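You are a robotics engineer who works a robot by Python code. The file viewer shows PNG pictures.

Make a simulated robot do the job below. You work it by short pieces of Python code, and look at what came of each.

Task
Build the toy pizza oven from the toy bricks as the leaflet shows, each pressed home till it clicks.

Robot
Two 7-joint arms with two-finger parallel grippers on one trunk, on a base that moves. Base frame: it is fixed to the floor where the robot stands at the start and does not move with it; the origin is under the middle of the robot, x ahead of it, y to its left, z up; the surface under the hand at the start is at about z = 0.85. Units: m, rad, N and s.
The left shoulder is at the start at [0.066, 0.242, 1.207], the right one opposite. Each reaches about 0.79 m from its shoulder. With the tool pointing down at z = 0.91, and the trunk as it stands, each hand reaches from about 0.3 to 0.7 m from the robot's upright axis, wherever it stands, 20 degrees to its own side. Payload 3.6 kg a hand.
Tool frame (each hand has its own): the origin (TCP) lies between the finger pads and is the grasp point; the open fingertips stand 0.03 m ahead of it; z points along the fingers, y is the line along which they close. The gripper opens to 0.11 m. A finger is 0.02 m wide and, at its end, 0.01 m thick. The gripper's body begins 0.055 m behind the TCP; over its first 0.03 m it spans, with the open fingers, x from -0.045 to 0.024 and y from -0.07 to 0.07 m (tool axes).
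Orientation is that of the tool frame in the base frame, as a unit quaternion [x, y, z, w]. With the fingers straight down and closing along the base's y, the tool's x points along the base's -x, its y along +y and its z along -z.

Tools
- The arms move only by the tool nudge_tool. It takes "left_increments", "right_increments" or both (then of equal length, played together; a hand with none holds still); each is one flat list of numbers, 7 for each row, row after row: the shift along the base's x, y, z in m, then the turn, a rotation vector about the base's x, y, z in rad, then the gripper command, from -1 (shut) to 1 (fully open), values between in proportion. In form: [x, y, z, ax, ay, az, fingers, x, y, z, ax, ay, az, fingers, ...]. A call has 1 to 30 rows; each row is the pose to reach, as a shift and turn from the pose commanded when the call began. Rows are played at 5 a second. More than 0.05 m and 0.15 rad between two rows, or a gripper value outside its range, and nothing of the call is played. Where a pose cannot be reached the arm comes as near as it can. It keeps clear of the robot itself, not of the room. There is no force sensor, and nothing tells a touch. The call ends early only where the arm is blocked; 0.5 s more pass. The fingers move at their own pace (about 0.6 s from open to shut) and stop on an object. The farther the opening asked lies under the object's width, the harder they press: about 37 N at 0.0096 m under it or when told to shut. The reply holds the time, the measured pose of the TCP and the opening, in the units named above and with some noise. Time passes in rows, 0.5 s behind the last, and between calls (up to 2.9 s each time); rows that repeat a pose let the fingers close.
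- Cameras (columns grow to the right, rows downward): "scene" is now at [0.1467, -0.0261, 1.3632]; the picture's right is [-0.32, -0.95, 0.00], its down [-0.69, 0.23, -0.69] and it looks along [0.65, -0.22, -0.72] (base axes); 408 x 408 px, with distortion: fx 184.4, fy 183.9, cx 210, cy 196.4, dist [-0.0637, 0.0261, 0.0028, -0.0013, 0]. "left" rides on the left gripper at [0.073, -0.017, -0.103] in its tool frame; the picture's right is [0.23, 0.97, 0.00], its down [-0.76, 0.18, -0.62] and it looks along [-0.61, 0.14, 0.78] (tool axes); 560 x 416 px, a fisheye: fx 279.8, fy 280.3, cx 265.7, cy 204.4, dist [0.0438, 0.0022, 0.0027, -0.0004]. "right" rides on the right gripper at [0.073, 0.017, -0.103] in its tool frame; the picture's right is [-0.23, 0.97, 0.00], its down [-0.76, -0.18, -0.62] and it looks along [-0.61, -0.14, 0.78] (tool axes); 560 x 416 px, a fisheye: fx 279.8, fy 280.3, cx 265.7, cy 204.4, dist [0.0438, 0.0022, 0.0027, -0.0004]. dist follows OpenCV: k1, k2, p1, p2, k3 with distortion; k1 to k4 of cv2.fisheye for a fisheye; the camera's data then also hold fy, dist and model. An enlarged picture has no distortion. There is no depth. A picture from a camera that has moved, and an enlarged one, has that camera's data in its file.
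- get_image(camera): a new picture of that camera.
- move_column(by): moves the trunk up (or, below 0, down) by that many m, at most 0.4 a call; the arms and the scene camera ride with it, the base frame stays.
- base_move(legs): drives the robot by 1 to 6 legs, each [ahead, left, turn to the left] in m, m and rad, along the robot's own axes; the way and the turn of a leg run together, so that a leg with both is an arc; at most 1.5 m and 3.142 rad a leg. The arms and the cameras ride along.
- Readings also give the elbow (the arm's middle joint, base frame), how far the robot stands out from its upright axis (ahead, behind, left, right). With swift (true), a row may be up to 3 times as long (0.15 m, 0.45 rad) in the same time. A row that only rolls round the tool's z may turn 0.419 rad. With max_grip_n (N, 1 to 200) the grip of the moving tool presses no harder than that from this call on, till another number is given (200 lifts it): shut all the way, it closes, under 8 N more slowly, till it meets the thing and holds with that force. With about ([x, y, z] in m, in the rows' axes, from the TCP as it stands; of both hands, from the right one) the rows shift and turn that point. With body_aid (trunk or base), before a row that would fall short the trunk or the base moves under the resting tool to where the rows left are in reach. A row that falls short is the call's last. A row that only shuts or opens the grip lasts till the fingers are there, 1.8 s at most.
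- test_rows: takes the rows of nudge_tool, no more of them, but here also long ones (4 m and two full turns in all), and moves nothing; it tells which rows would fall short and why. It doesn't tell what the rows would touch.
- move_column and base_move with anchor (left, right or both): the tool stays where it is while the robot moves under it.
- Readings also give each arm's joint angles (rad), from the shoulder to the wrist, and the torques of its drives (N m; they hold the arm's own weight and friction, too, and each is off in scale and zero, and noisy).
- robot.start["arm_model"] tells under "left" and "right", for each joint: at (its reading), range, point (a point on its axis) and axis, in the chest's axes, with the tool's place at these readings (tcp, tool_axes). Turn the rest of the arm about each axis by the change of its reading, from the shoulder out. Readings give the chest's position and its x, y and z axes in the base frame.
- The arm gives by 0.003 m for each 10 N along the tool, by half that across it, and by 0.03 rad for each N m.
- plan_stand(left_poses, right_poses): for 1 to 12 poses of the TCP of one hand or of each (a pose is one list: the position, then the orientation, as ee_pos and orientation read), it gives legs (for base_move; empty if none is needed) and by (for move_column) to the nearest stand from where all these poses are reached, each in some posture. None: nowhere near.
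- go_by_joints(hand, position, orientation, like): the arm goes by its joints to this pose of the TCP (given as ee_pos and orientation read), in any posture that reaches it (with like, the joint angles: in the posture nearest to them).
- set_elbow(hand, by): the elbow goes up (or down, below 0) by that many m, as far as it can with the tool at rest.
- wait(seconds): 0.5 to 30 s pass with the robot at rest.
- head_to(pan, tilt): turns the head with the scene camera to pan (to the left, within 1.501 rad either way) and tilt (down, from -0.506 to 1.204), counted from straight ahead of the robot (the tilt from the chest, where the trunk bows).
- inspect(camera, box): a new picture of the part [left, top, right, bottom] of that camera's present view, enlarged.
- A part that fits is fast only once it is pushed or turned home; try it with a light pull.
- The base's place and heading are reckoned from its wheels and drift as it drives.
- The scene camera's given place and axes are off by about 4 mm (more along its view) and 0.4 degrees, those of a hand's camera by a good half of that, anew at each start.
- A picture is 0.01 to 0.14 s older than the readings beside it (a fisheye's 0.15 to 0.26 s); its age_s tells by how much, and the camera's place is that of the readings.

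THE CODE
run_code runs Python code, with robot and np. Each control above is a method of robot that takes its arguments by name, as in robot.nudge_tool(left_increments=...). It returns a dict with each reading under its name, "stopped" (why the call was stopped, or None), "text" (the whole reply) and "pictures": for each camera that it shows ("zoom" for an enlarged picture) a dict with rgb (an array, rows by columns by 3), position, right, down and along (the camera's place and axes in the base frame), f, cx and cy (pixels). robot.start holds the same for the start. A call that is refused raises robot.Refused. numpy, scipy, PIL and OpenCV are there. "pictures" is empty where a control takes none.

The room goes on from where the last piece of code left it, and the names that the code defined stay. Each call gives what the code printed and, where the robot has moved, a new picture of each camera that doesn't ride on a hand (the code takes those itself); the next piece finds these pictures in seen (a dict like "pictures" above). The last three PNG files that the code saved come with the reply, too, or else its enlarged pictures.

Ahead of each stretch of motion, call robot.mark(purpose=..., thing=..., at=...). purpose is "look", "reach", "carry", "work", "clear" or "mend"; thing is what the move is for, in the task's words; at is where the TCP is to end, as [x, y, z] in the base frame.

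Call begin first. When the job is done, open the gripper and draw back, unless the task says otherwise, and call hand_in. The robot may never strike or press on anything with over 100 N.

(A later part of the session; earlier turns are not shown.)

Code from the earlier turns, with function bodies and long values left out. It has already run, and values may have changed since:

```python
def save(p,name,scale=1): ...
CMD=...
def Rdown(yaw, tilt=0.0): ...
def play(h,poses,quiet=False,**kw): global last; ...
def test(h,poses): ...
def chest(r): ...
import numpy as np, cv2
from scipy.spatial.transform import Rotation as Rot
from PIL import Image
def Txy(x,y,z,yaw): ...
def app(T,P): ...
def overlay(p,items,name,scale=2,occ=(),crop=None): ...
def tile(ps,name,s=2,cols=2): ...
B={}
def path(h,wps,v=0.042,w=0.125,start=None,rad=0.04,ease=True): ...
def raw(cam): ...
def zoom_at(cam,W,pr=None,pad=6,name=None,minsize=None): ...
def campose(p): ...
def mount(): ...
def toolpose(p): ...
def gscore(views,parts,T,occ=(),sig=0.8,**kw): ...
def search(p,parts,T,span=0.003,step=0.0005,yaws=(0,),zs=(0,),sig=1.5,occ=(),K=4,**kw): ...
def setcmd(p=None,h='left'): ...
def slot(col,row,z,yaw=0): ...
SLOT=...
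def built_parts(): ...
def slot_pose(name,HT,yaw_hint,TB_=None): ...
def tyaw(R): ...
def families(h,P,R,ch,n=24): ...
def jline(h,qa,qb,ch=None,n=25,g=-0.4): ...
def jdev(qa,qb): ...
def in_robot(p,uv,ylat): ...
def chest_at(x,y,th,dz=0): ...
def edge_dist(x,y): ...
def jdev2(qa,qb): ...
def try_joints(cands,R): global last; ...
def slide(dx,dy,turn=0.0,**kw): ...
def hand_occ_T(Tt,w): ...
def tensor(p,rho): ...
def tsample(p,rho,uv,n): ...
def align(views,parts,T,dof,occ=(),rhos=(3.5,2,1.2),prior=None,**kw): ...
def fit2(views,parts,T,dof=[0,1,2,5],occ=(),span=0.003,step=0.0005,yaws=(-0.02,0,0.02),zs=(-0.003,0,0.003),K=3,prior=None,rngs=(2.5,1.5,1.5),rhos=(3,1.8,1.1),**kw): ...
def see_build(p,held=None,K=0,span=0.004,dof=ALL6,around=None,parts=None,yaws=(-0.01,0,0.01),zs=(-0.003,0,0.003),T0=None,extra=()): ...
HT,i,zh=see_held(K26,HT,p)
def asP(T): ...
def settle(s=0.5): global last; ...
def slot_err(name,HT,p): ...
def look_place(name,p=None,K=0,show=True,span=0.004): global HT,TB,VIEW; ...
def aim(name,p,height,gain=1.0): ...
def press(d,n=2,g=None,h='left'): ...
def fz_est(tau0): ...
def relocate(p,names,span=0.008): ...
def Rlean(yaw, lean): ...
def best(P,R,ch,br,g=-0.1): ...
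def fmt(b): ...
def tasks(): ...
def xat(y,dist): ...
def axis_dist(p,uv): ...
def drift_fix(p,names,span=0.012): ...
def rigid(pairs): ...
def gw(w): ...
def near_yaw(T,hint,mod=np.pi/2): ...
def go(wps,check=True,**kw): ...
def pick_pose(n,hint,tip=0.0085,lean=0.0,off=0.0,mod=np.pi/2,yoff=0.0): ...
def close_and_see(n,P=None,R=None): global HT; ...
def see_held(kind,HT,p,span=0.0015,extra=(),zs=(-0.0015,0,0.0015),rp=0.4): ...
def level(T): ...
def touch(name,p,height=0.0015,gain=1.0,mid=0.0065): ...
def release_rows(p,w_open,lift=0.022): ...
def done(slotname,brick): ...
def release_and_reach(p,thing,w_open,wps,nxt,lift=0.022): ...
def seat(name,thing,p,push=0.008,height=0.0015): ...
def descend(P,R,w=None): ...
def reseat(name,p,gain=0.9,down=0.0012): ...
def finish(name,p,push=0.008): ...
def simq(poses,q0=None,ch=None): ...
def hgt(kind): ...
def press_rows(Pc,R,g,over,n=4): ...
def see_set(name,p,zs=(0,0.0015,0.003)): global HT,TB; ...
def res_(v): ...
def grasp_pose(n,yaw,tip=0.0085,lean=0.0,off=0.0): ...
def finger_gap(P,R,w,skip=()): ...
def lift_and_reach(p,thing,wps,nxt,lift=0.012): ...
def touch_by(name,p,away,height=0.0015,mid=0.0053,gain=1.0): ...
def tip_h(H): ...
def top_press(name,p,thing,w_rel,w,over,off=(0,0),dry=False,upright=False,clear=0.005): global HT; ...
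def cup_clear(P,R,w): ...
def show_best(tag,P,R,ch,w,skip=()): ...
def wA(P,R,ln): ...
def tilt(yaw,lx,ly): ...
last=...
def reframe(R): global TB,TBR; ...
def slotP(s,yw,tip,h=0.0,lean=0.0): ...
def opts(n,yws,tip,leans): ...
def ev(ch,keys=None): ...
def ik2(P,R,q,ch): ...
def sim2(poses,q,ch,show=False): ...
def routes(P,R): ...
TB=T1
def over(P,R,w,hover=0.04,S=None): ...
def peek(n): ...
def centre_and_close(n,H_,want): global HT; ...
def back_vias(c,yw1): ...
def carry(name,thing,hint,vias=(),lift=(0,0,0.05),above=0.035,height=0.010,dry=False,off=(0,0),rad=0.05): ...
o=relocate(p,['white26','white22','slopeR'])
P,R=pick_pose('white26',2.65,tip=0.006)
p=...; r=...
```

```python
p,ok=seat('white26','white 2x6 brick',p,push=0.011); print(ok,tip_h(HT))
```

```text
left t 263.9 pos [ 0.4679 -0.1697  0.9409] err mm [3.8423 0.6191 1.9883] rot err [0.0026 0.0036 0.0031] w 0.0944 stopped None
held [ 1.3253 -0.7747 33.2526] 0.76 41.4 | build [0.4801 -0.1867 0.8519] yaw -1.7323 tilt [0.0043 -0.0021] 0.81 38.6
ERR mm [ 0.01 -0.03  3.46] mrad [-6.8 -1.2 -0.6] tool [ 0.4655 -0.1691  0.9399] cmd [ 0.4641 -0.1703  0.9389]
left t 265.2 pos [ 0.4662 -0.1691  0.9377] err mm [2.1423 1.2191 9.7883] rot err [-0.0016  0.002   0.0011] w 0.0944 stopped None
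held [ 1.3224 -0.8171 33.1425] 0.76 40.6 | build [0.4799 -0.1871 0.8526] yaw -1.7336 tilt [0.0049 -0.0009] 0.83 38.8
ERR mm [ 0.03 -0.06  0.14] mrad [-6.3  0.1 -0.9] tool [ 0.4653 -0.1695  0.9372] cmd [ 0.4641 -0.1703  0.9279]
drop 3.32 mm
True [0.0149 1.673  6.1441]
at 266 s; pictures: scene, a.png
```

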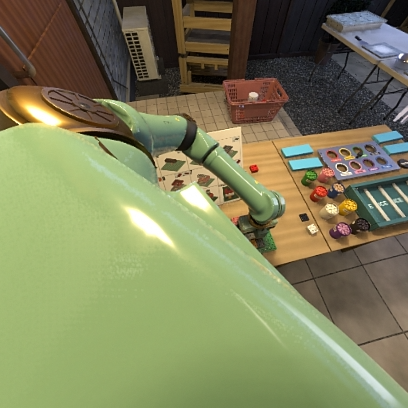

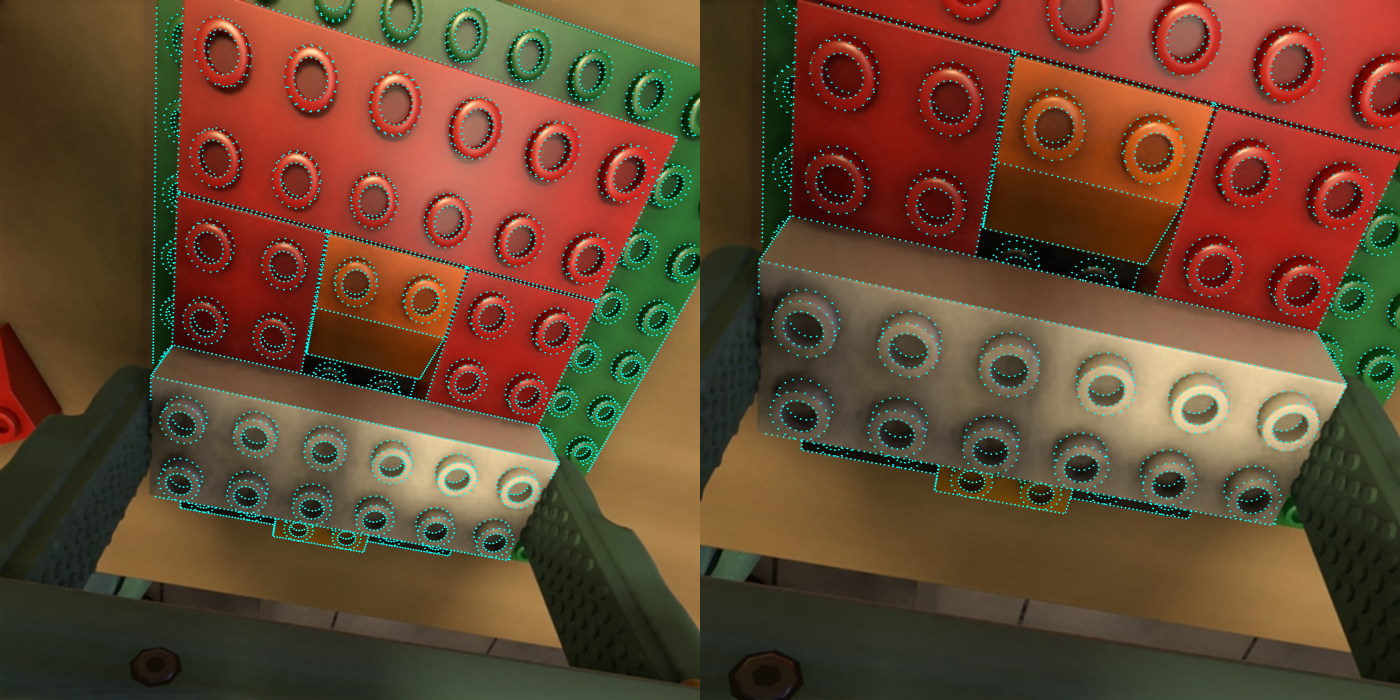

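```python
done('white26','white26')
def stud_pose(n,hint,tip=0.0201,lean=0.0):
    P,R=pick_pose(n,hint,tip=tip,lean=lean); k,T=B[n]
    return P+(T[:3,1]*0.008 if k[2]=='s' else 0),R
P,R=stud_pose('slopeR',3.37); print(P,tyaw(R))
r=release_and_reach(p,'white 2x6 brick',0.108,[([0.485,-0.23,0.982],None,gw(0.07),0.03),([0.527,-0.32,0.965],R,gw(0.024),0.03),(P+[0,0,0.035],R,None)],'red 2x4 slope',lift=0.028)
p=settle(); setcmd(p); o=relocate(p,['slopeR']); tile([p['rgb'][:, 72:488]]+o,'a.png',700)
print(last['left_joint angles'])
```

```text
[ 0.53   -0.3361  0.8996] -2.916092653589793
12 rows; least clearance (np.float64(0.094), 'up', array([ 0.464, -0.17 ,  0.937])) joint margin 0.60 ik err 0.0001 end q [ 0.99  0.32 -1.47  1.06  1.52 -1.44 -0.42] elbow [ 0.638 -0.092  1.237]
left t 269.4 pos [ 0.532  -0.3338  0.9353] err mm [2.0451 2.3043 0.7   ] rot err [0.0018 0.0022 0.0029] w 0.0246 stopped None
slopeR [0.5332 -0.3399 0.8516] yaw 0.2238 tilt [0.0000 0.0000] moved mm [-1.3  2.6 -0.9] 0.72 43.5
[0.988, 0.34, -1.471, 1.086, 1.52, -1.445, -0.407]
at 270 s; pictures: scene, a.png
```

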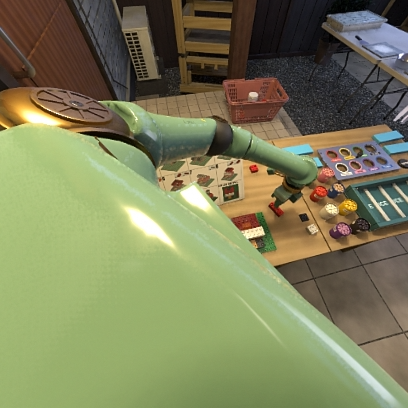

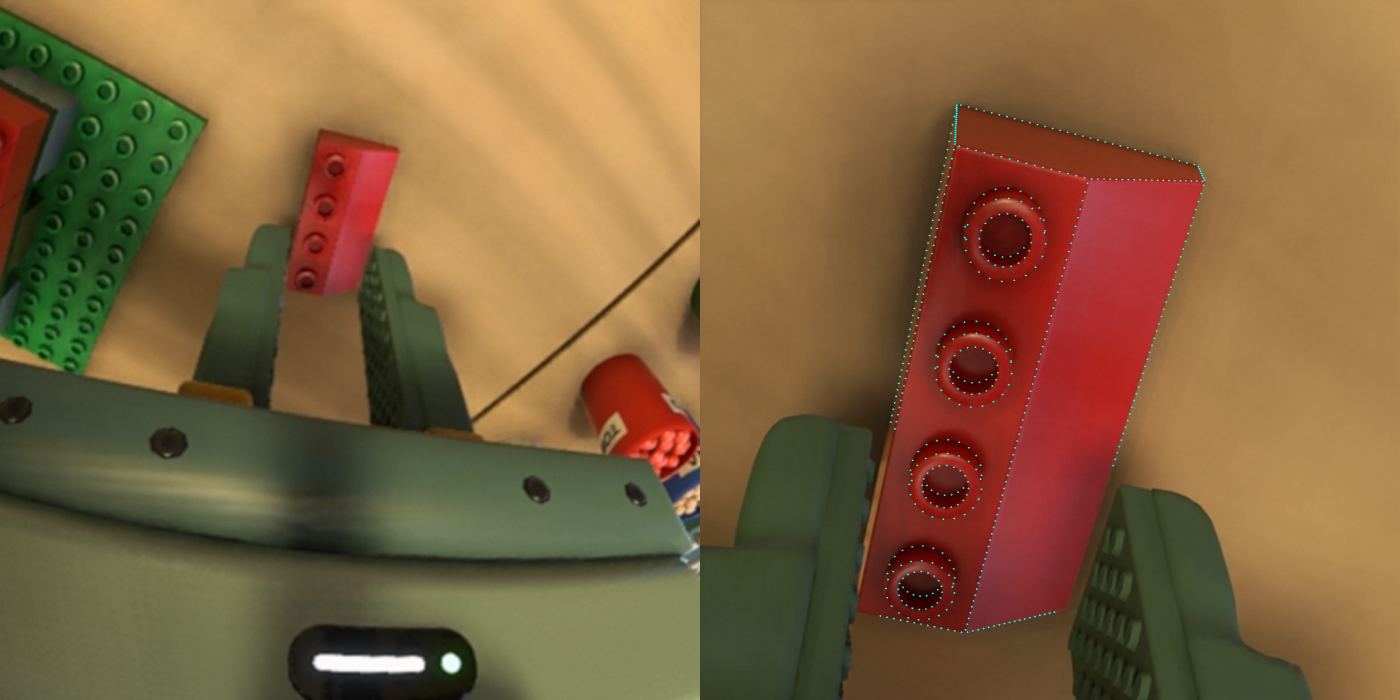

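```python
P,R=stud_pose('slopeR',3.37,tip=0.0200)
robot.mark(purpose='reach',thing='red 2x4 slope',at=list(map(float,P)))
r=descend(P,R); p,H_=peek('slopeR')
```

```text
4 rows; least clearance (np.float64(0.082), 'hand', array([ 0.529, -0.333,  0.899])) joint margin 0.66 ik err 0.0000 end q [ 0.94  0.26 -1.47  0.92  1.47 -1.34 -0.51] elbow [ 0.619 -0.093  1.221]
left t 271.0 pos [ 0.5271 -0.3343  0.9009] err mm [-1.5373 -0.8243  2.3015] rot err [0.0038 0.0024 0.0026] w 0.0246 stopped None
tip in brick frame [-0.71  8.17 22.3 ] z axis [ 0.0028 -0.0009 -1.    ] x axis [1.     0.003  0.0028] 0.73 40.8
at 271 s; pictures: scene, b.png
```

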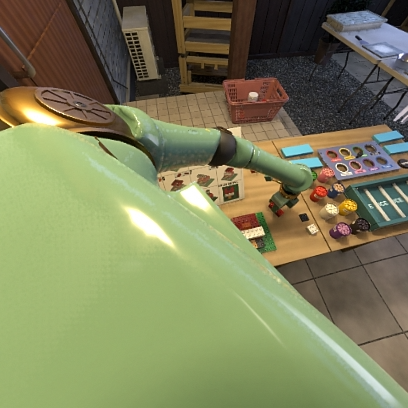

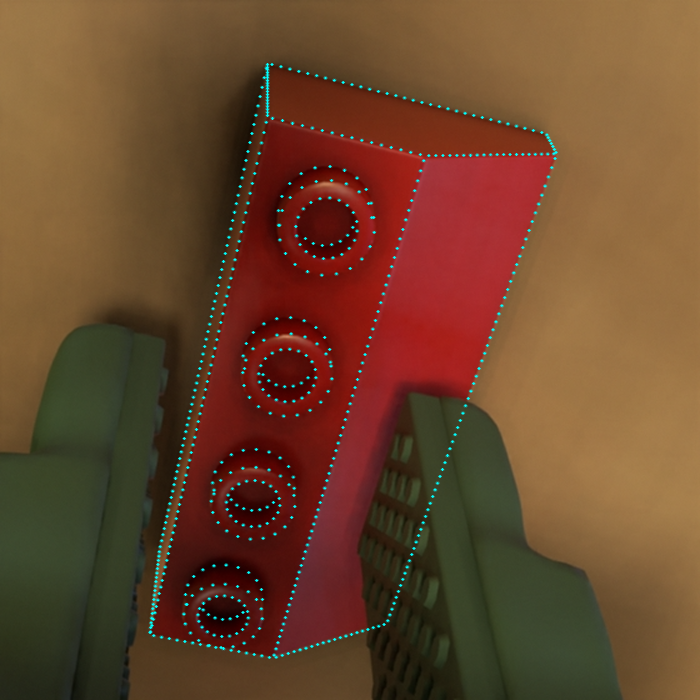

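```python
def centre_and_close(n,H_,want):
    global HT
    c=CMD['left']; k,T=B[n]; d=T[:3,:3]@(np.array(want)-tip_h(H_))*1e-3; Pn=c['p']+d
    play('left',[(Pn,c['R'],c['g'])]*(2 if np.abs(d).max()>0.001 else 1)+[(Pn,c['R'],-1),(Pn,c['R'],-1)]); p=raw('left')
    HT,i,zh=see_held(k,np.linalg.inv(toolpose(p))@T,p,span=0.003)
    print('tip',tip_h(HT).round(2),i,'z axis',HT[:3,2],'x axis',HT[:3,0]); overlay(zh,[(k,toolpose(p)@HT)],'b.png',1.25); return p
p=centre_and_close('slopeR',H_,(0,8,19.9))
```

```text
left t 272.2 pos [ 0.5301 -0.3334  0.9001] err mm [0.7397 0.0761 3.9039] rot err [-0.0024  0.0038  0.0006] w 0.0085 stopped None
tip [ 0.31  8.1  19.34] {'n': 195, 'of': 204, 'inl': 0.73, 'med': 0.41, 'score': 40.3, 'd_mm': 0.06} z axis [-0.0039  0.0062 -1.    ] x axis [ 1.      0.0045 -0.0039]
at 272 s; pictures: scene, b.png
```

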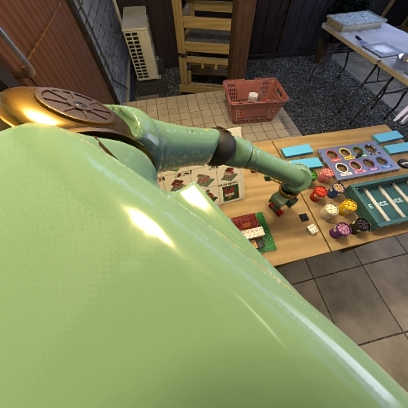

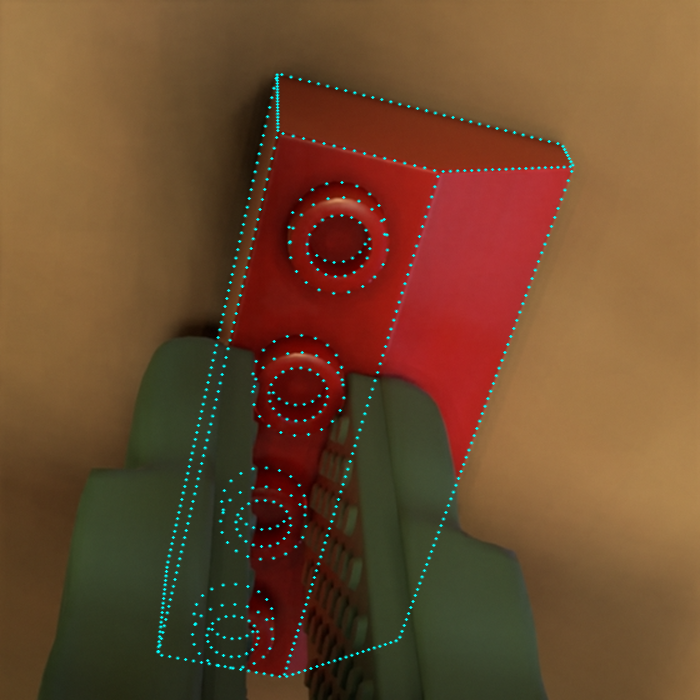

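```python
r=carry('sR','red 2x4 slope',2.98,vias=[],lift=(0,0.015,0.08),above=0.03,height=0.011,off=(0.0,0.006))
if r is not None and not r['stopped']: p,Tg=look_place('sR',K=2); print(last['left_joint angles'],tip_h(HT))
```

```text
load to leaflet 0.098
8 ((0.087, 'hand', array([ 0.53, -0.33,  0.92])), 0.67, 0.0001, 0.21, array([ 0.92,  0.67, -1.57,  1.8 ,  1.4 , -1.55, -0.34]), -0.02)
left t 274.3 pos [ 0.5151 -0.201   0.963 ] err mm [1.6699 0.2105 1.8607] rot err [-0.0019  0.0038  0.0022] w 0.0085 stopped None
held [ 2.7235  7.2122 46.287 ] 0.57 35.3 | build [0.4801 -0.1878 0.8526] yaw -1.7344 tilt [0.0020 -0.0033] 0.81 35.7
ERR mm [ 1.28  4.8  11.89] mrad [-6.6  0.6  3.4] tool [ 0.5122 -0.2031  0.962 ] cmd [ 0.5134 -0.2012  0.9611]
[0.937, 0.679, -1.587, 1.812, 1.403, -1.529, -0.333] [ 0.3167  8.184  19.1933]
at 275 s; pictures: scene, a.png
```

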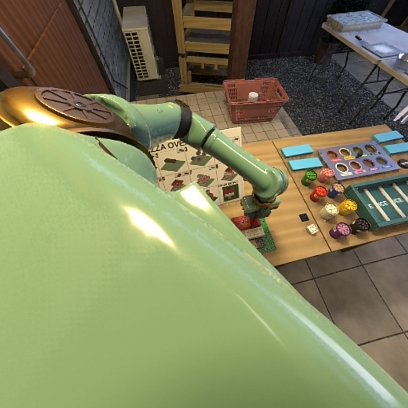

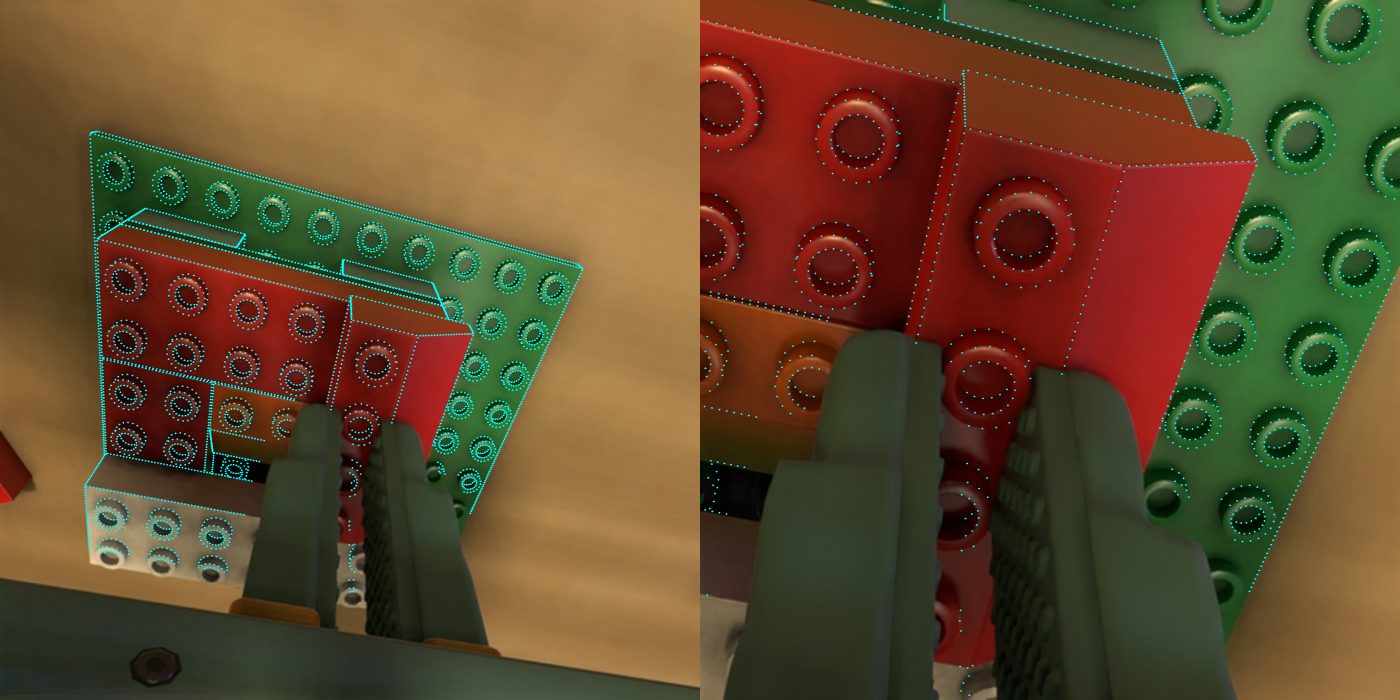

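```python
robot.mark(purpose='work',thing='red 2x4 slope',at=list(map(float,Tg[:3,3])))
tau0=np.array(last['left_joint torques'])
touch_by('sR',p,(0,0.0015),mid=0.007,gain=1.03); p,Tg=look_place('sR'); print(fz_est(tau0))
p,ok=finish('sR',p,push=0.011); print(ok,tip_h(HT),fz_est(tau0))
```

```text
left t 276.1 pos [ 0.5096 -0.1998  0.9545] err mm [ 1.0699 -0.8005  3.7839] rot err [-0.0027  0.0044  0.0056] w 0.0085 stopped None
held [ 2.63    7.1632 46.4165] 0.63 37.6 | build [0.4805 -0.1862 0.8514] yaw -1.7338 tilt [0.0028 -0.0016] 0.81 36.3
ERR mm [-0.04  0.64  4.1 ] mrad [-2.2  2.1  3.4] tool [ 0.5087 -0.1996  0.953 ] cmd [ 0.5085 -0.199   0.9507]
2.5
NOT CENTRED: no press
False [ 0.3787  8.1868 19.3025] 2.5
at 277 s; pictures: scene, a.png
```

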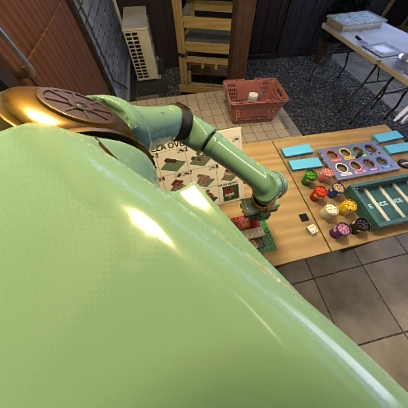

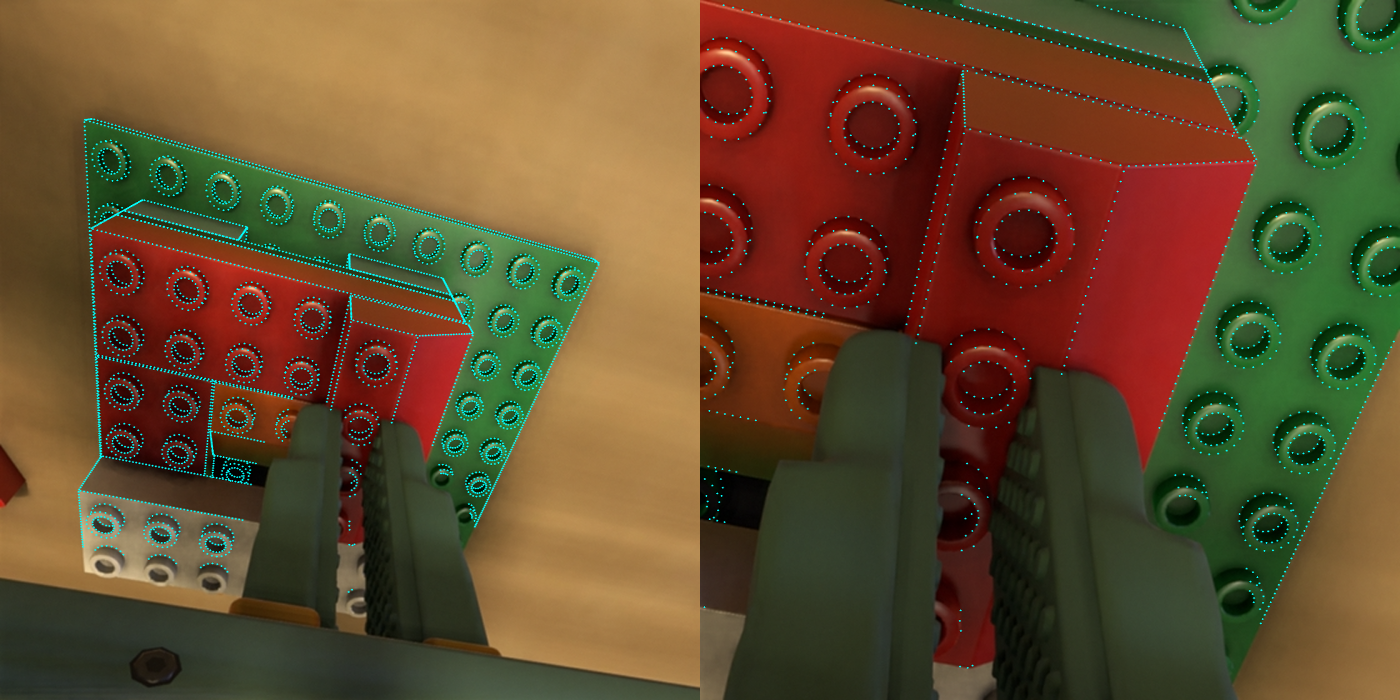

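```python
reseat('sR',p,gain=1.35); p,Tg=look_place('sR'); p,ok=finish('sR',p,push=0.011); print(ok,tip_h(HT),fz_est(tau0))
```

```text
left t 277.9 pos [ 0.5087 -0.1994  0.9537] err mm [ 1.0312 -0.489   2.9839] rot err [-0.0049  0.0026  0.0056] w 0.0085 stopped None
held [ 2.6871  7.1301 46.3877] 0.72 37.6 | build [0.4806 -0.1850 0.8536] yaw -1.7315 tilt [0.0020 -0.0011] 0.82 35.9
ERR mm [ 0.06 -0.12  3.35] mrad [ 2.7  0.2 -0.5] tool [ 0.5079 -0.1981  0.9544] cmd [ 0.5077 -0.1989  0.9507]
left t 279.2 pos [ 0.509  -0.1989  0.9505] err mm [ 1.3312  0.011  10.7839] rot err [-0.0046  0.0065  0.0036] w 0.0085 stopped None
held [ 2.6685  7.5118 45.9293] 0.63 33.6 | build [0.4804 -0.1859 0.8526] yaw -1.7319 tilt [0.0024 -0.0036] 0.82 36.6
ERR mm [ 0.14 -0.    0.46] mrad [ -3.9 -15.7  -0.3] tool [ 0.5078 -0.1987  0.9501] cmd [ 0.5077 -0.1989  0.9397]
drop 2.89 mm
True [ 0.3102  8.2362 18.9408] 15.9
at 280 s; pictures: scene, a.png
```

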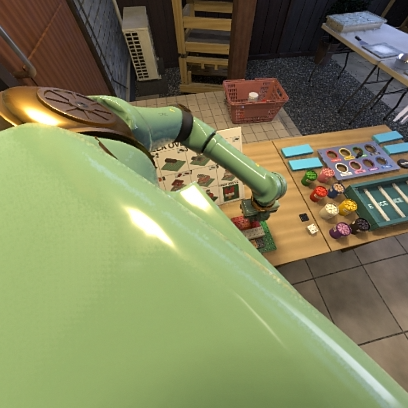

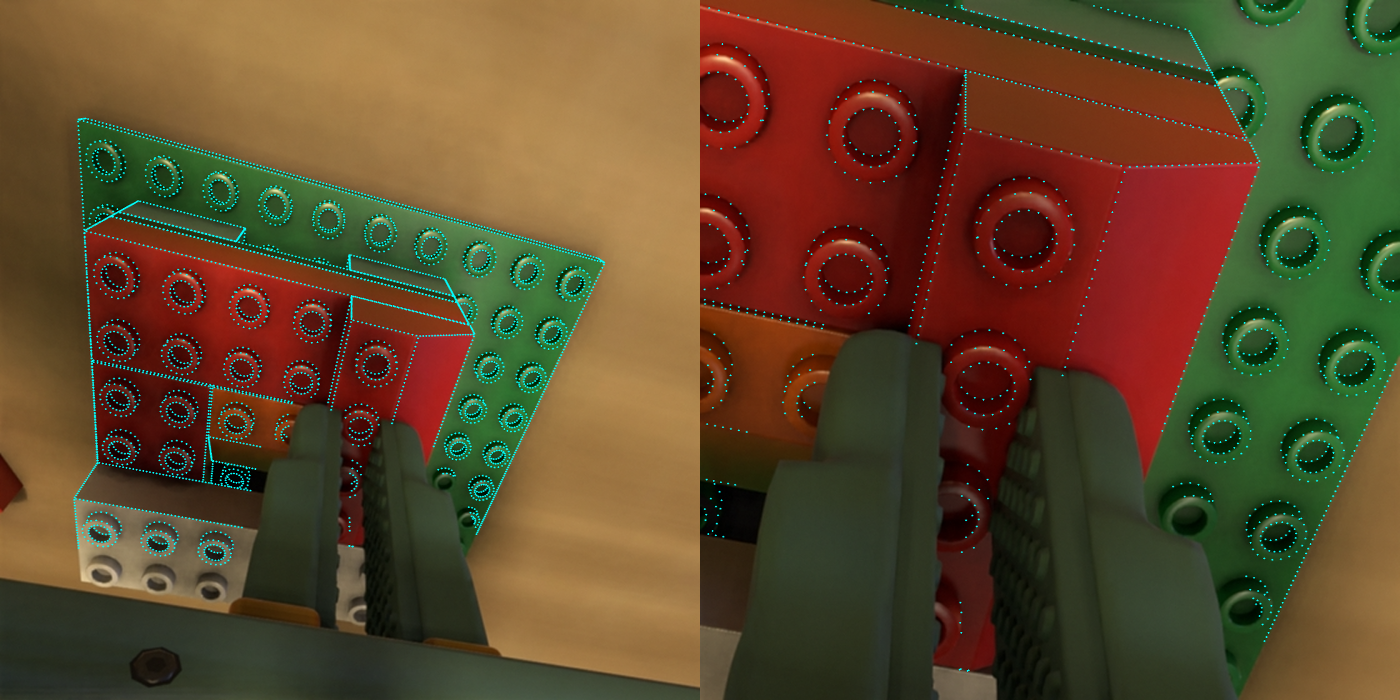

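```python
def seam(pts_local,name='a.png',gam=0.7,size=1000,minsize=70):
    W=app(TB,np.array(pts_local)*1e-3); pr=raw('left'); zz=zoom_at('left',W,pr,pad=5,minsize=minsize)
    im=cv2.resize(zz['rgb'],(size,size),interpolation=cv2.INTER_CUBIC); Image.fromarray(np.clip((im/255.)**gam*255,0,255).astype(np.uint8)).save(name); return zz
zz=seam([[-4,64,51.2],[32,64,51.2],[32,64,32],[0,64,70]])
for rp in (0.4,0.05):
    H2,i,_=see_held(SLOT['sR'][0],HT,p,rp=rp); print(slot_err('sR',H2,p)[:2],i)
```

```text
(array([ 0.2092, -0.1338,  0.2264]), array([ -6.5314, -19.6105,  -0.7096])) {'n': 174, 'of': 205, 'inl': 0.67, 'med': 0.33, 'score': 37.7, 'd_mm': 0.4}
(array([ 0.1436, -0.0312,  0.3508]), array([ -3.8197, -15.8974,  -0.2568])) {'n': 176, 'of': 206, 'inl': 0.64, 'med': 0.35, 'score': 37.4, 'd_mm': 0.05}
at 280 s; pictures: a.png
```

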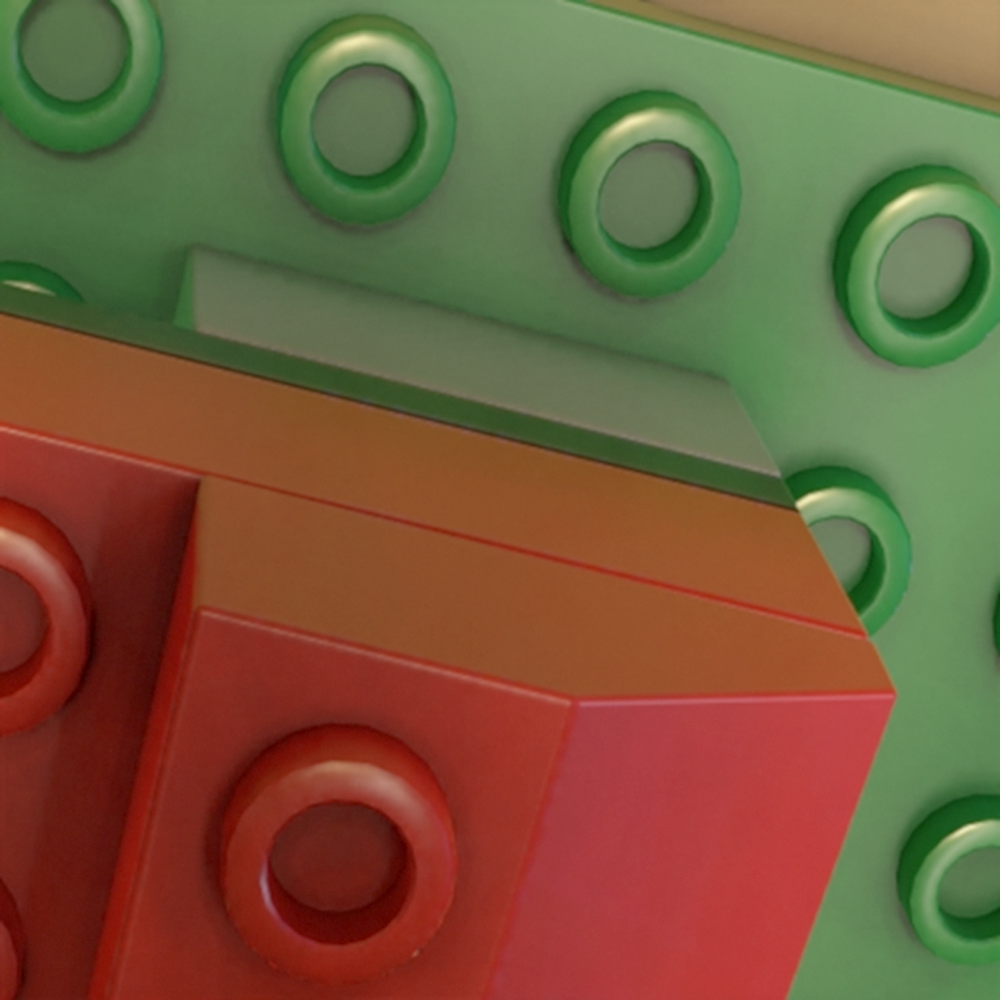

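```python
def roll_press(p,axis_local,ang,extra,n=3):
    """turn the hand about the seat of the held part, so as to load one side, and press a little more"""
    c=CMD['left']; Tt=toolpose(p); piv=(Tt@HT)[:3,3]-Tt[:3,3]; ax=TB[:3,:3]@np.array(axis_local,float); rows=[]
    for k_ in range(1,n+1):
        dR=Rot.from_rotvec(ax*ang*k_/n); pv=piv*0.62
        rows.append((c['p']+pv-dR.apply(pv)-[0,0,extra*k_/n],dR*c['R'],c['g']))
    return play('left',rows)
robot.mark(purpose='work',thing='red 2x4 slope',at=list(map(float,Tg[:3,3])))
roll_press(p,(0,1,0),0.04,0.003); p,Tg=look_place('sR',show=False); print(fz_est(tau0),tip_h(HT))
zz=seam([[-4,64,51.2],[32,64,51.2],[32,64,32],[0,64,70]])
```

```text
left t 280.6 pos [ 0.507  -0.2001  0.9497] err mm [-0.4852 -0.0631 12.8075] rot err [-0.0145  0.0065  0.0036] w 0.0085 stopped None
held [ 2.4935  7.6438 46.0626] 0.72 37.3 | build [0.4796 -0.1859 0.8522] yaw -1.7310 tilt [0.0018 -0.0025] 0.83 36.0
ERR mm [ 0.17 -0.16 -0.27] mrad [-6.2  8.7 -1. ] tool [ 0.5069 -0.1999  0.9493] cmd [ 0.5075 -0.2     0.9369]
22.2 [ 0.4013  8.2349 19.1343]
at 281 s; pictures: scene, a.png
```

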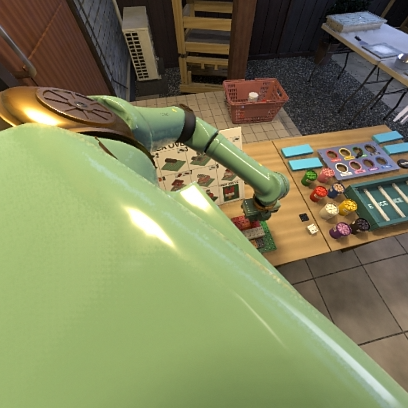

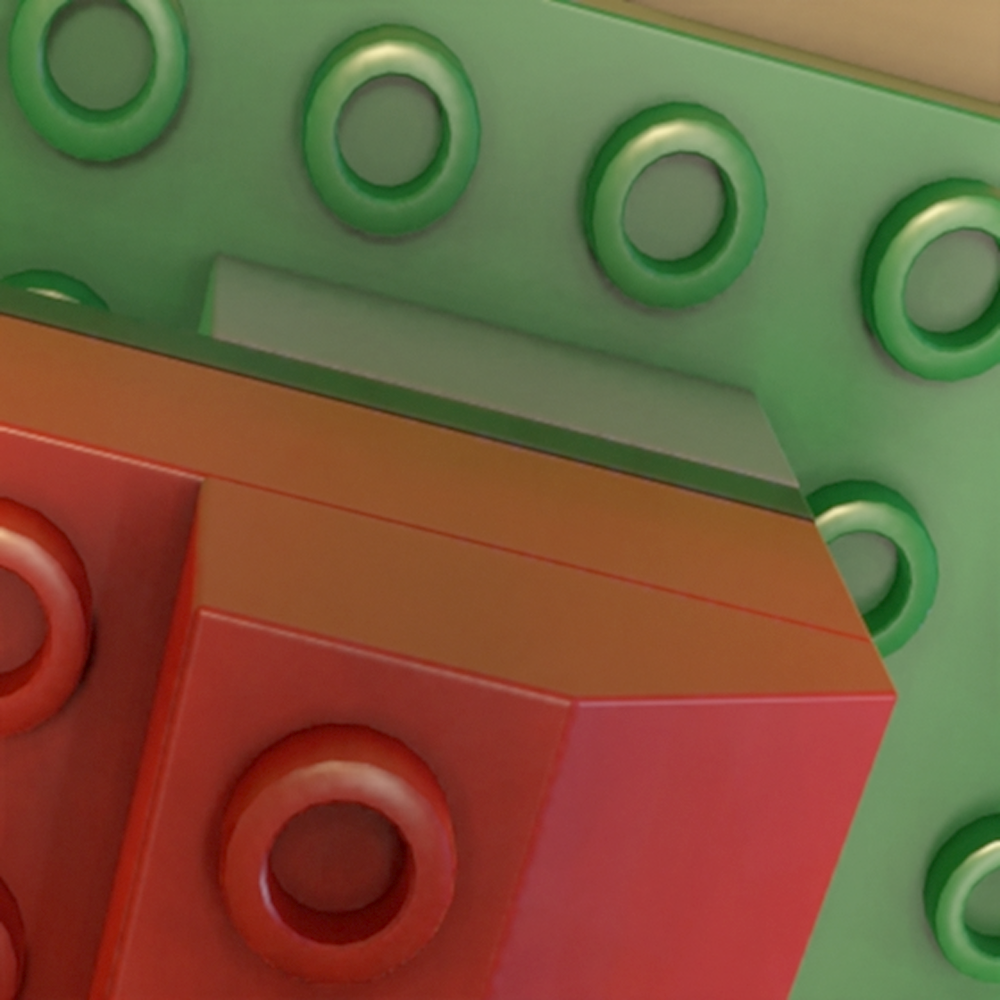

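```python
done('sR','slopeR')
P,R=stud_pose('slopeL',1.88); print(P,tyaw(R))
r=release_and_reach(p,'red 2x4 slope (right)',0.024,[([0.49,-0.15,0.982],Rdown(2.6),None,0.03),([0.458,-0.05,0.965],R,None,0.03),(P+[0,0,0.035],R,None)],'red 2x4 slope',lift=0.016)
p=settle(); setcmd(p); o=relocate(p,['slopeL']); tile([p['rgb'][:, 72:488]]+o,'a.png',700)
print(last['left_joint angles'])
```

```text
[ 0.4431 -0.0297  0.8986] 1.8791547053483
16 rows; least clearance (np.float64(0.076), 'up', array([ 0.443, -0.03 ,  0.934])) joint margin 0.29 ik err 0.0001 end q [ 0.76  0.69 -1.89  2.18  1.02 -1.62 -0.9 ] elbow [0.715 0.019 1.209]
left t 285.3 pos [ 0.444  -0.0299  0.9373] err mm [ 0.9254 -0.1935  3.6979] rot err [-0.0004  0.0028  0.0026] w 0.0236 stopped None
slopeL [0.4498 -0.0351 0.8524] yaw 1.8791 tilt [0.0000 0.0000] moved mm [-2.5 -5.2  0.9] 0.86 42.9
[0.766, 0.698, -1.888, 2.192, 1.012, -1.618, -0.895]
at 286 s; pictures: scene, a.png
```

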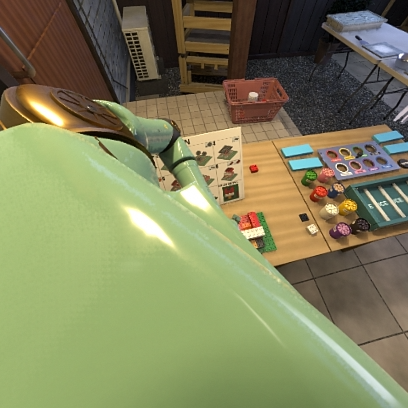

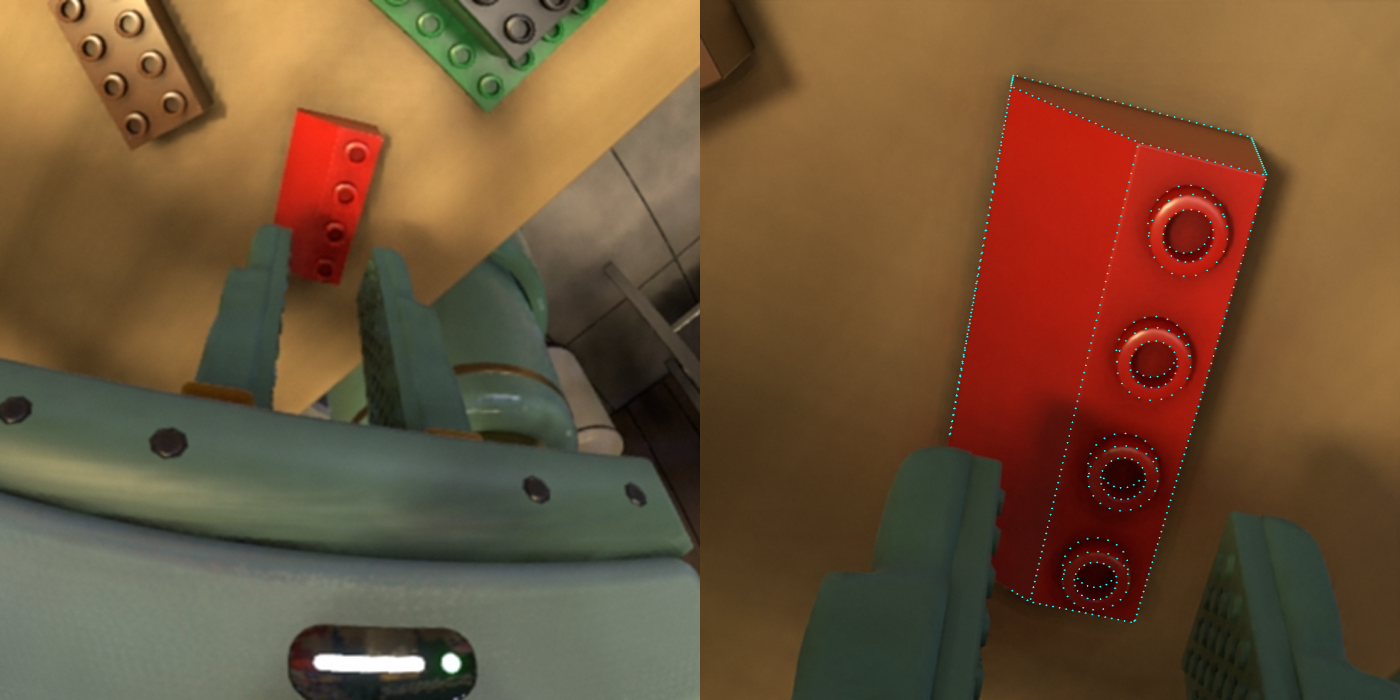

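```python
P,R=stud_pose('slopeL',1.88,tip=0.0196)
robot.mark(purpose='reach',thing='red 2x4 slope',at=list(map(float,P)))
r=descend(P,R); p,H_=peek('slopeL'); save(p,'a.png',2)
```

```text
4 rows; least clearance (np.float64(0.076), 'up', array([ 0.442, -0.033,  0.925])) joint margin 0.37 ik err 0.0001 end q [ 0.72  0.65 -1.9   2.05  0.95 -1.52 -0.96] elbow [0.704 0.018 1.197]
left t 287.0 pos [ 0.4413 -0.0347  0.8988] err mm [ 0.7418  0.1668 -0.246 ] rot err [ 0.0072 -0.0003 -0.0062] w 0.0236 stopped None
tip in brick frame [ 0.92  7.32 20.19] z axis [-0.005 -0.002 -1.   ] x axis [-1.      0.0027  0.005 ] 0.75 37.5
at 287 s; pictures: scene, b.png, a.png
```

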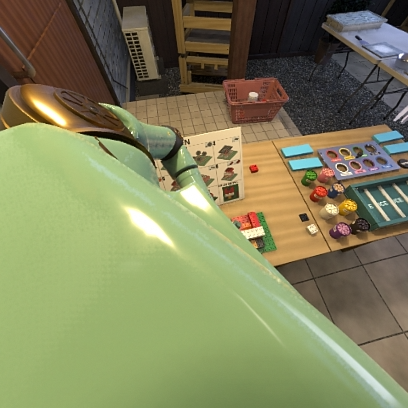

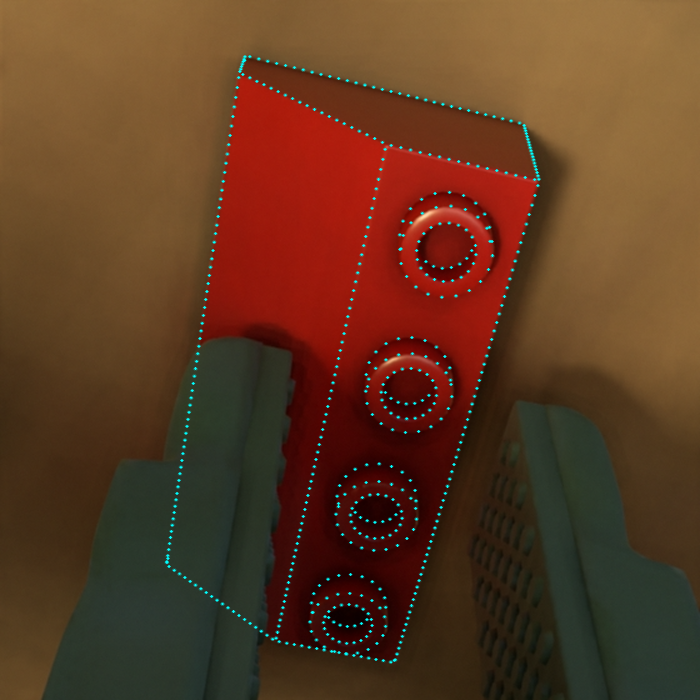

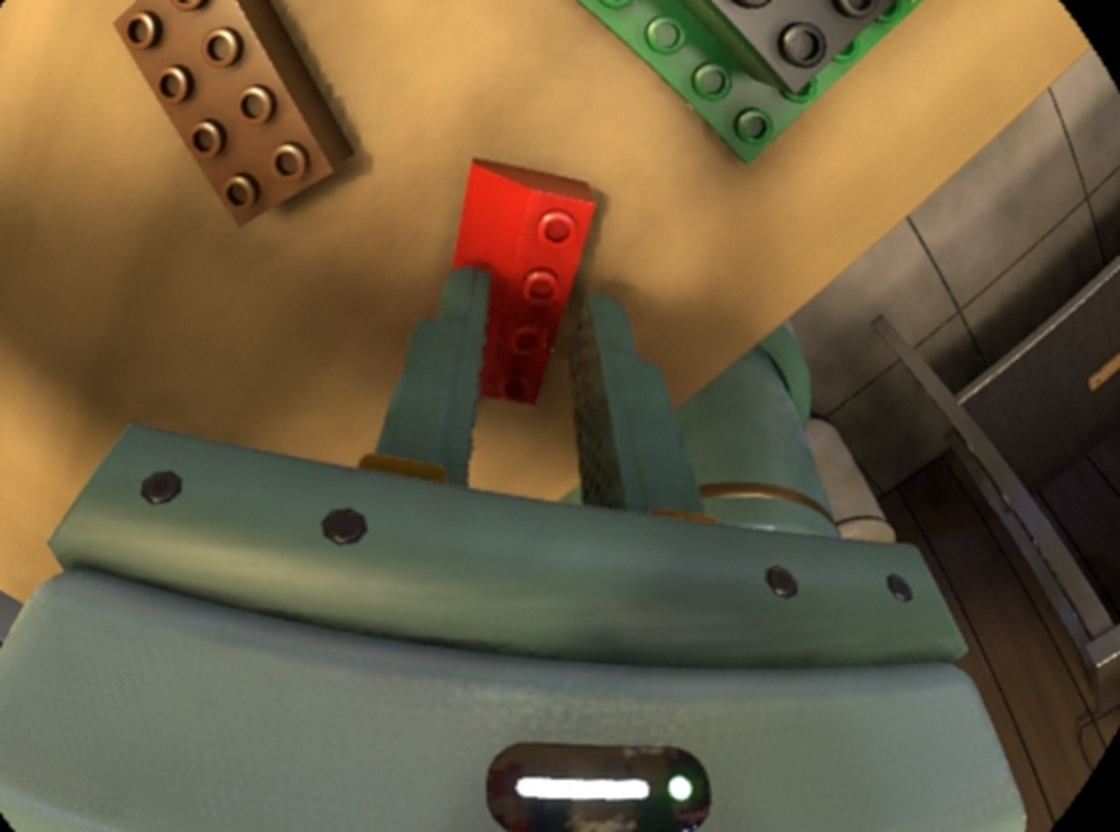

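```python
p=centre_and_close('slopeL',H_,(0.3,7.6,19.9))
if 0.007<last['left_gripper_width']<0.010:
    r=carry('sL','red 2x4 slope',2.98,vias=[],lift=(0.012,-0.005,0.08),above=0.03,height=0.011,off=(0.0,0.006))
    if r is not None and not r['stopped']: p,Tg=look_place('sL',K=2); print(last['left_joint angles'],tip_h(HT))
```

```text
left t 287.9 pos [ 0.4416 -0.0354  0.899 ] err mm [1.1262 0.1389 0.2467] rot err [ 0.0072 -0.0003 -0.0062] w 0.0084 stopped None
tip [-0.03  7.96 19.22] {'n': 195, 'of': 200, 'inl': 0.87, 'med': 0.29, 'score': 43.0, 'd_mm': 0.04} z axis [-0.003  -0.0018 -1.    ] x axis [-1.      0.0045  0.003 ]
load to leaflet 0.101
13 ((0.076, 'up', array([ 0.44, -0.04,  0.92])), 0.23, 0.0, 0.13, array([ 0.87,  0.78, -1.6 ,  1.96,  1.33, -1.54, -0.27]), 0.02)
left t 290.8 pos [ 0.5209 -0.1542  0.9597] err mm [ 0.3448 -1.4844 -0.9053] rot err [ 0.0004  0.0052 -0.0055] w 0.0084 stopped None
held [ 3.1857 -8.8693 45.8093] 0.79 37.8 | build [0.4803 -0.1867 0.8523] yaw -1.7334 tilt [0.0064 -0.0043] 0.82 35.2
ERR mm [-1.18  3.65  9.68] mrad [-8.4  2.1 -6.8] tool [ 0.5188 -0.1527  0.9595] cmd [ 0.5206 -0.1527  0.9606]
[0.88, 0.778, -1.607, 1.963, 1.332, -1.534, -0.279] [ 0.1597  8.02   18.8521]
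at 291 s; pictures: scene, b.png, a.png
```

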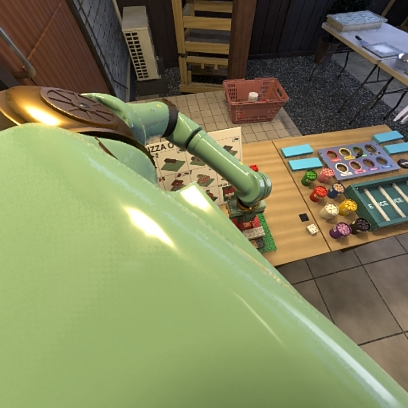

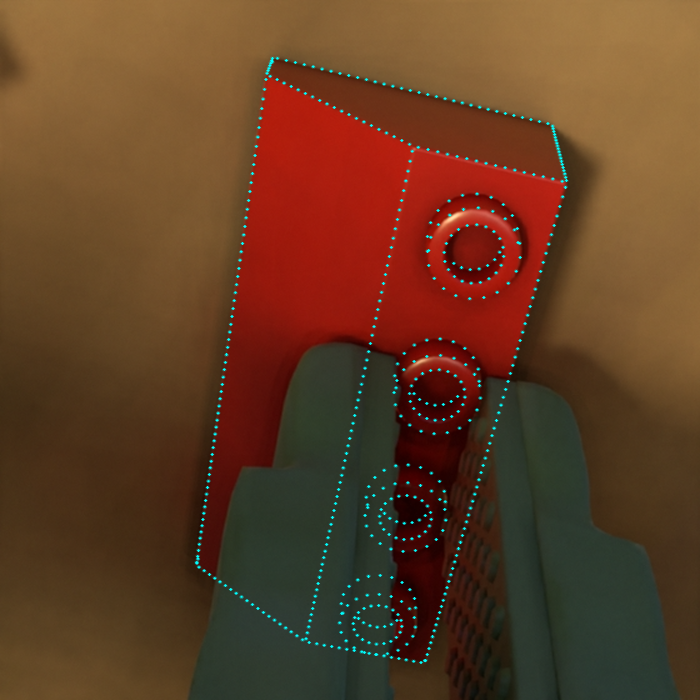

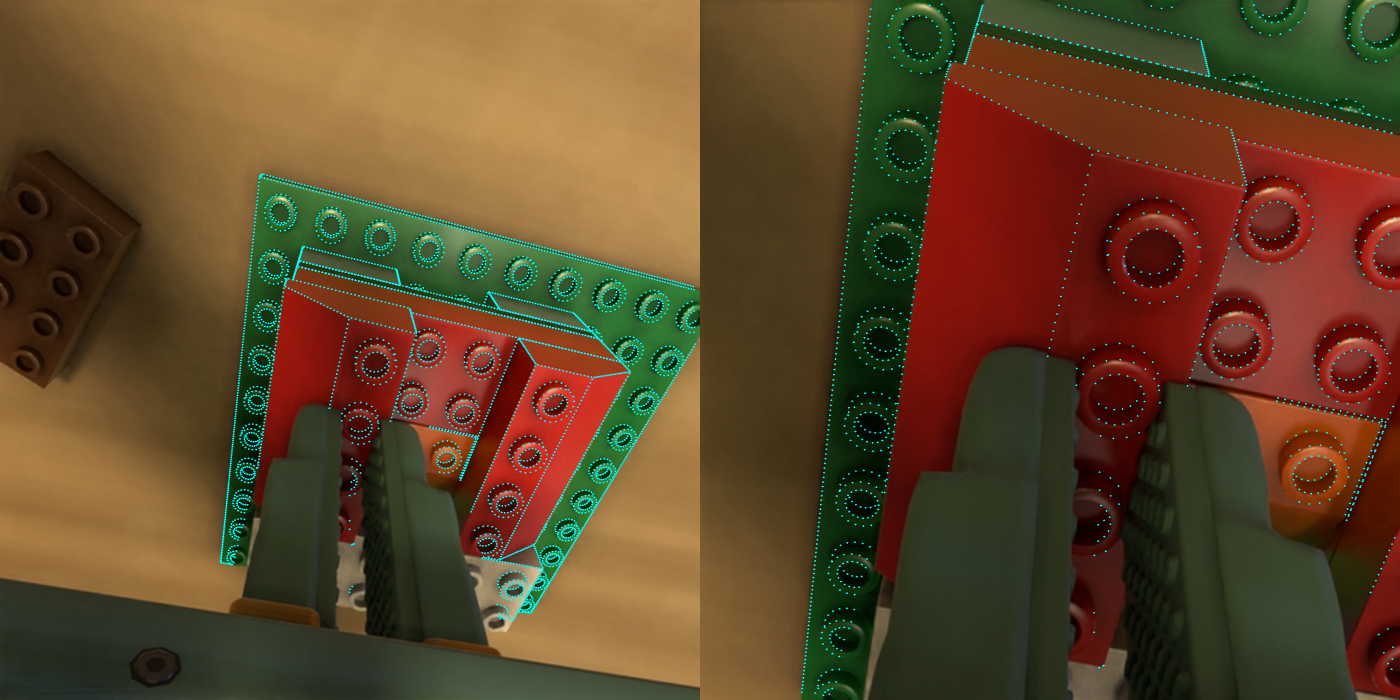

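```python
robot.mark(purpose='work',thing='red 2x4 slope',at=list(map(float,Tg[:3,3])))
tau0=np.array(last['left_joint torques'])
touch_by('sL',p,(0,0.001),mid=0.007,gain=1.1); p,Tg=look_place('sL'); print(fz_est(tau0))
def finish_slope(p):
    e,a,_=slot_err('sL',HT,p)
    if np.abs(e[:2]).max()>0.5 or e[2]>3.9 or abs(a[2])>15: print('NOT CENTRED'); return p
    c=CMD['left']; piv=((toolpose(p)@HT)[:3,3]-toolpose(p)[:3,3])*0.62; ax=TB[:3,1]; rows=[]
    for dz,an in ((0.003,0),(0.006,-0.008),(0.009,-0.02),(0.0125,-0.035)):
        dR=Rot.from_rotvec(ax*an); rows.append((c['p']+piv-dR.apply(piv)-[0,0,dz],dR*c['R'],c['g']))
    play('left',rows); p,Tg=look_place('sL',show=False); print('drop',e[2]-slot_err('sL',HT,p)[0][2],fz_est(tau0))
    seam([[-28,64,51.2],[-64,64,51.2],[-64,64,32],[-32,64,70]],'b.png'); return p
p=finish_slope(p)
```

```text
left t 292.8 pos [ 0.517  -0.1537  0.9548] err mm [ 0.9153 -0.5648  2.4041] rot err [-0.0007  0.0075 -0.0042] w 0.0084 stopped None
held [ 3.119  -8.9311 45.8819] 0.85 39.7 | build [0.4808 -0.1875 0.8507] yaw -1.7323 tilt [0.0054 -0.0042] 0.82 35.0
ERR mm [-0.22  0.15  3.63] mrad [-2.4  1.5 -1.7] tool [ 0.5155 -0.1537  0.9518] cmd [ 0.5161 -0.1531  0.9524]
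6.4
left t 294.5 pos [ 0.5162 -0.1522  0.9503] err mm [-0.0447 -0.0509 10.2277] rot err [ 0.0041  0.0062 -0.0023] w 0.0084 stopped None
held [ 3.5133 -9.5735 43.8582] 0.56 32.8 | build [0.4801 -0.1866 0.8525] yaw -1.7318 tilt [0.0049 -0.0013] 0.83 35.4
ERR mm [0.09 0.61 1.78] mrad [ -2.4 -21.5  -2.3] tool [ 0.5152 -0.1524  0.9499] cmd [ 0.5162 -0.1521  0.9401]
drop 1.8412927434193187 20.1
at 295 s; pictures: scene, a.png, b.png
```

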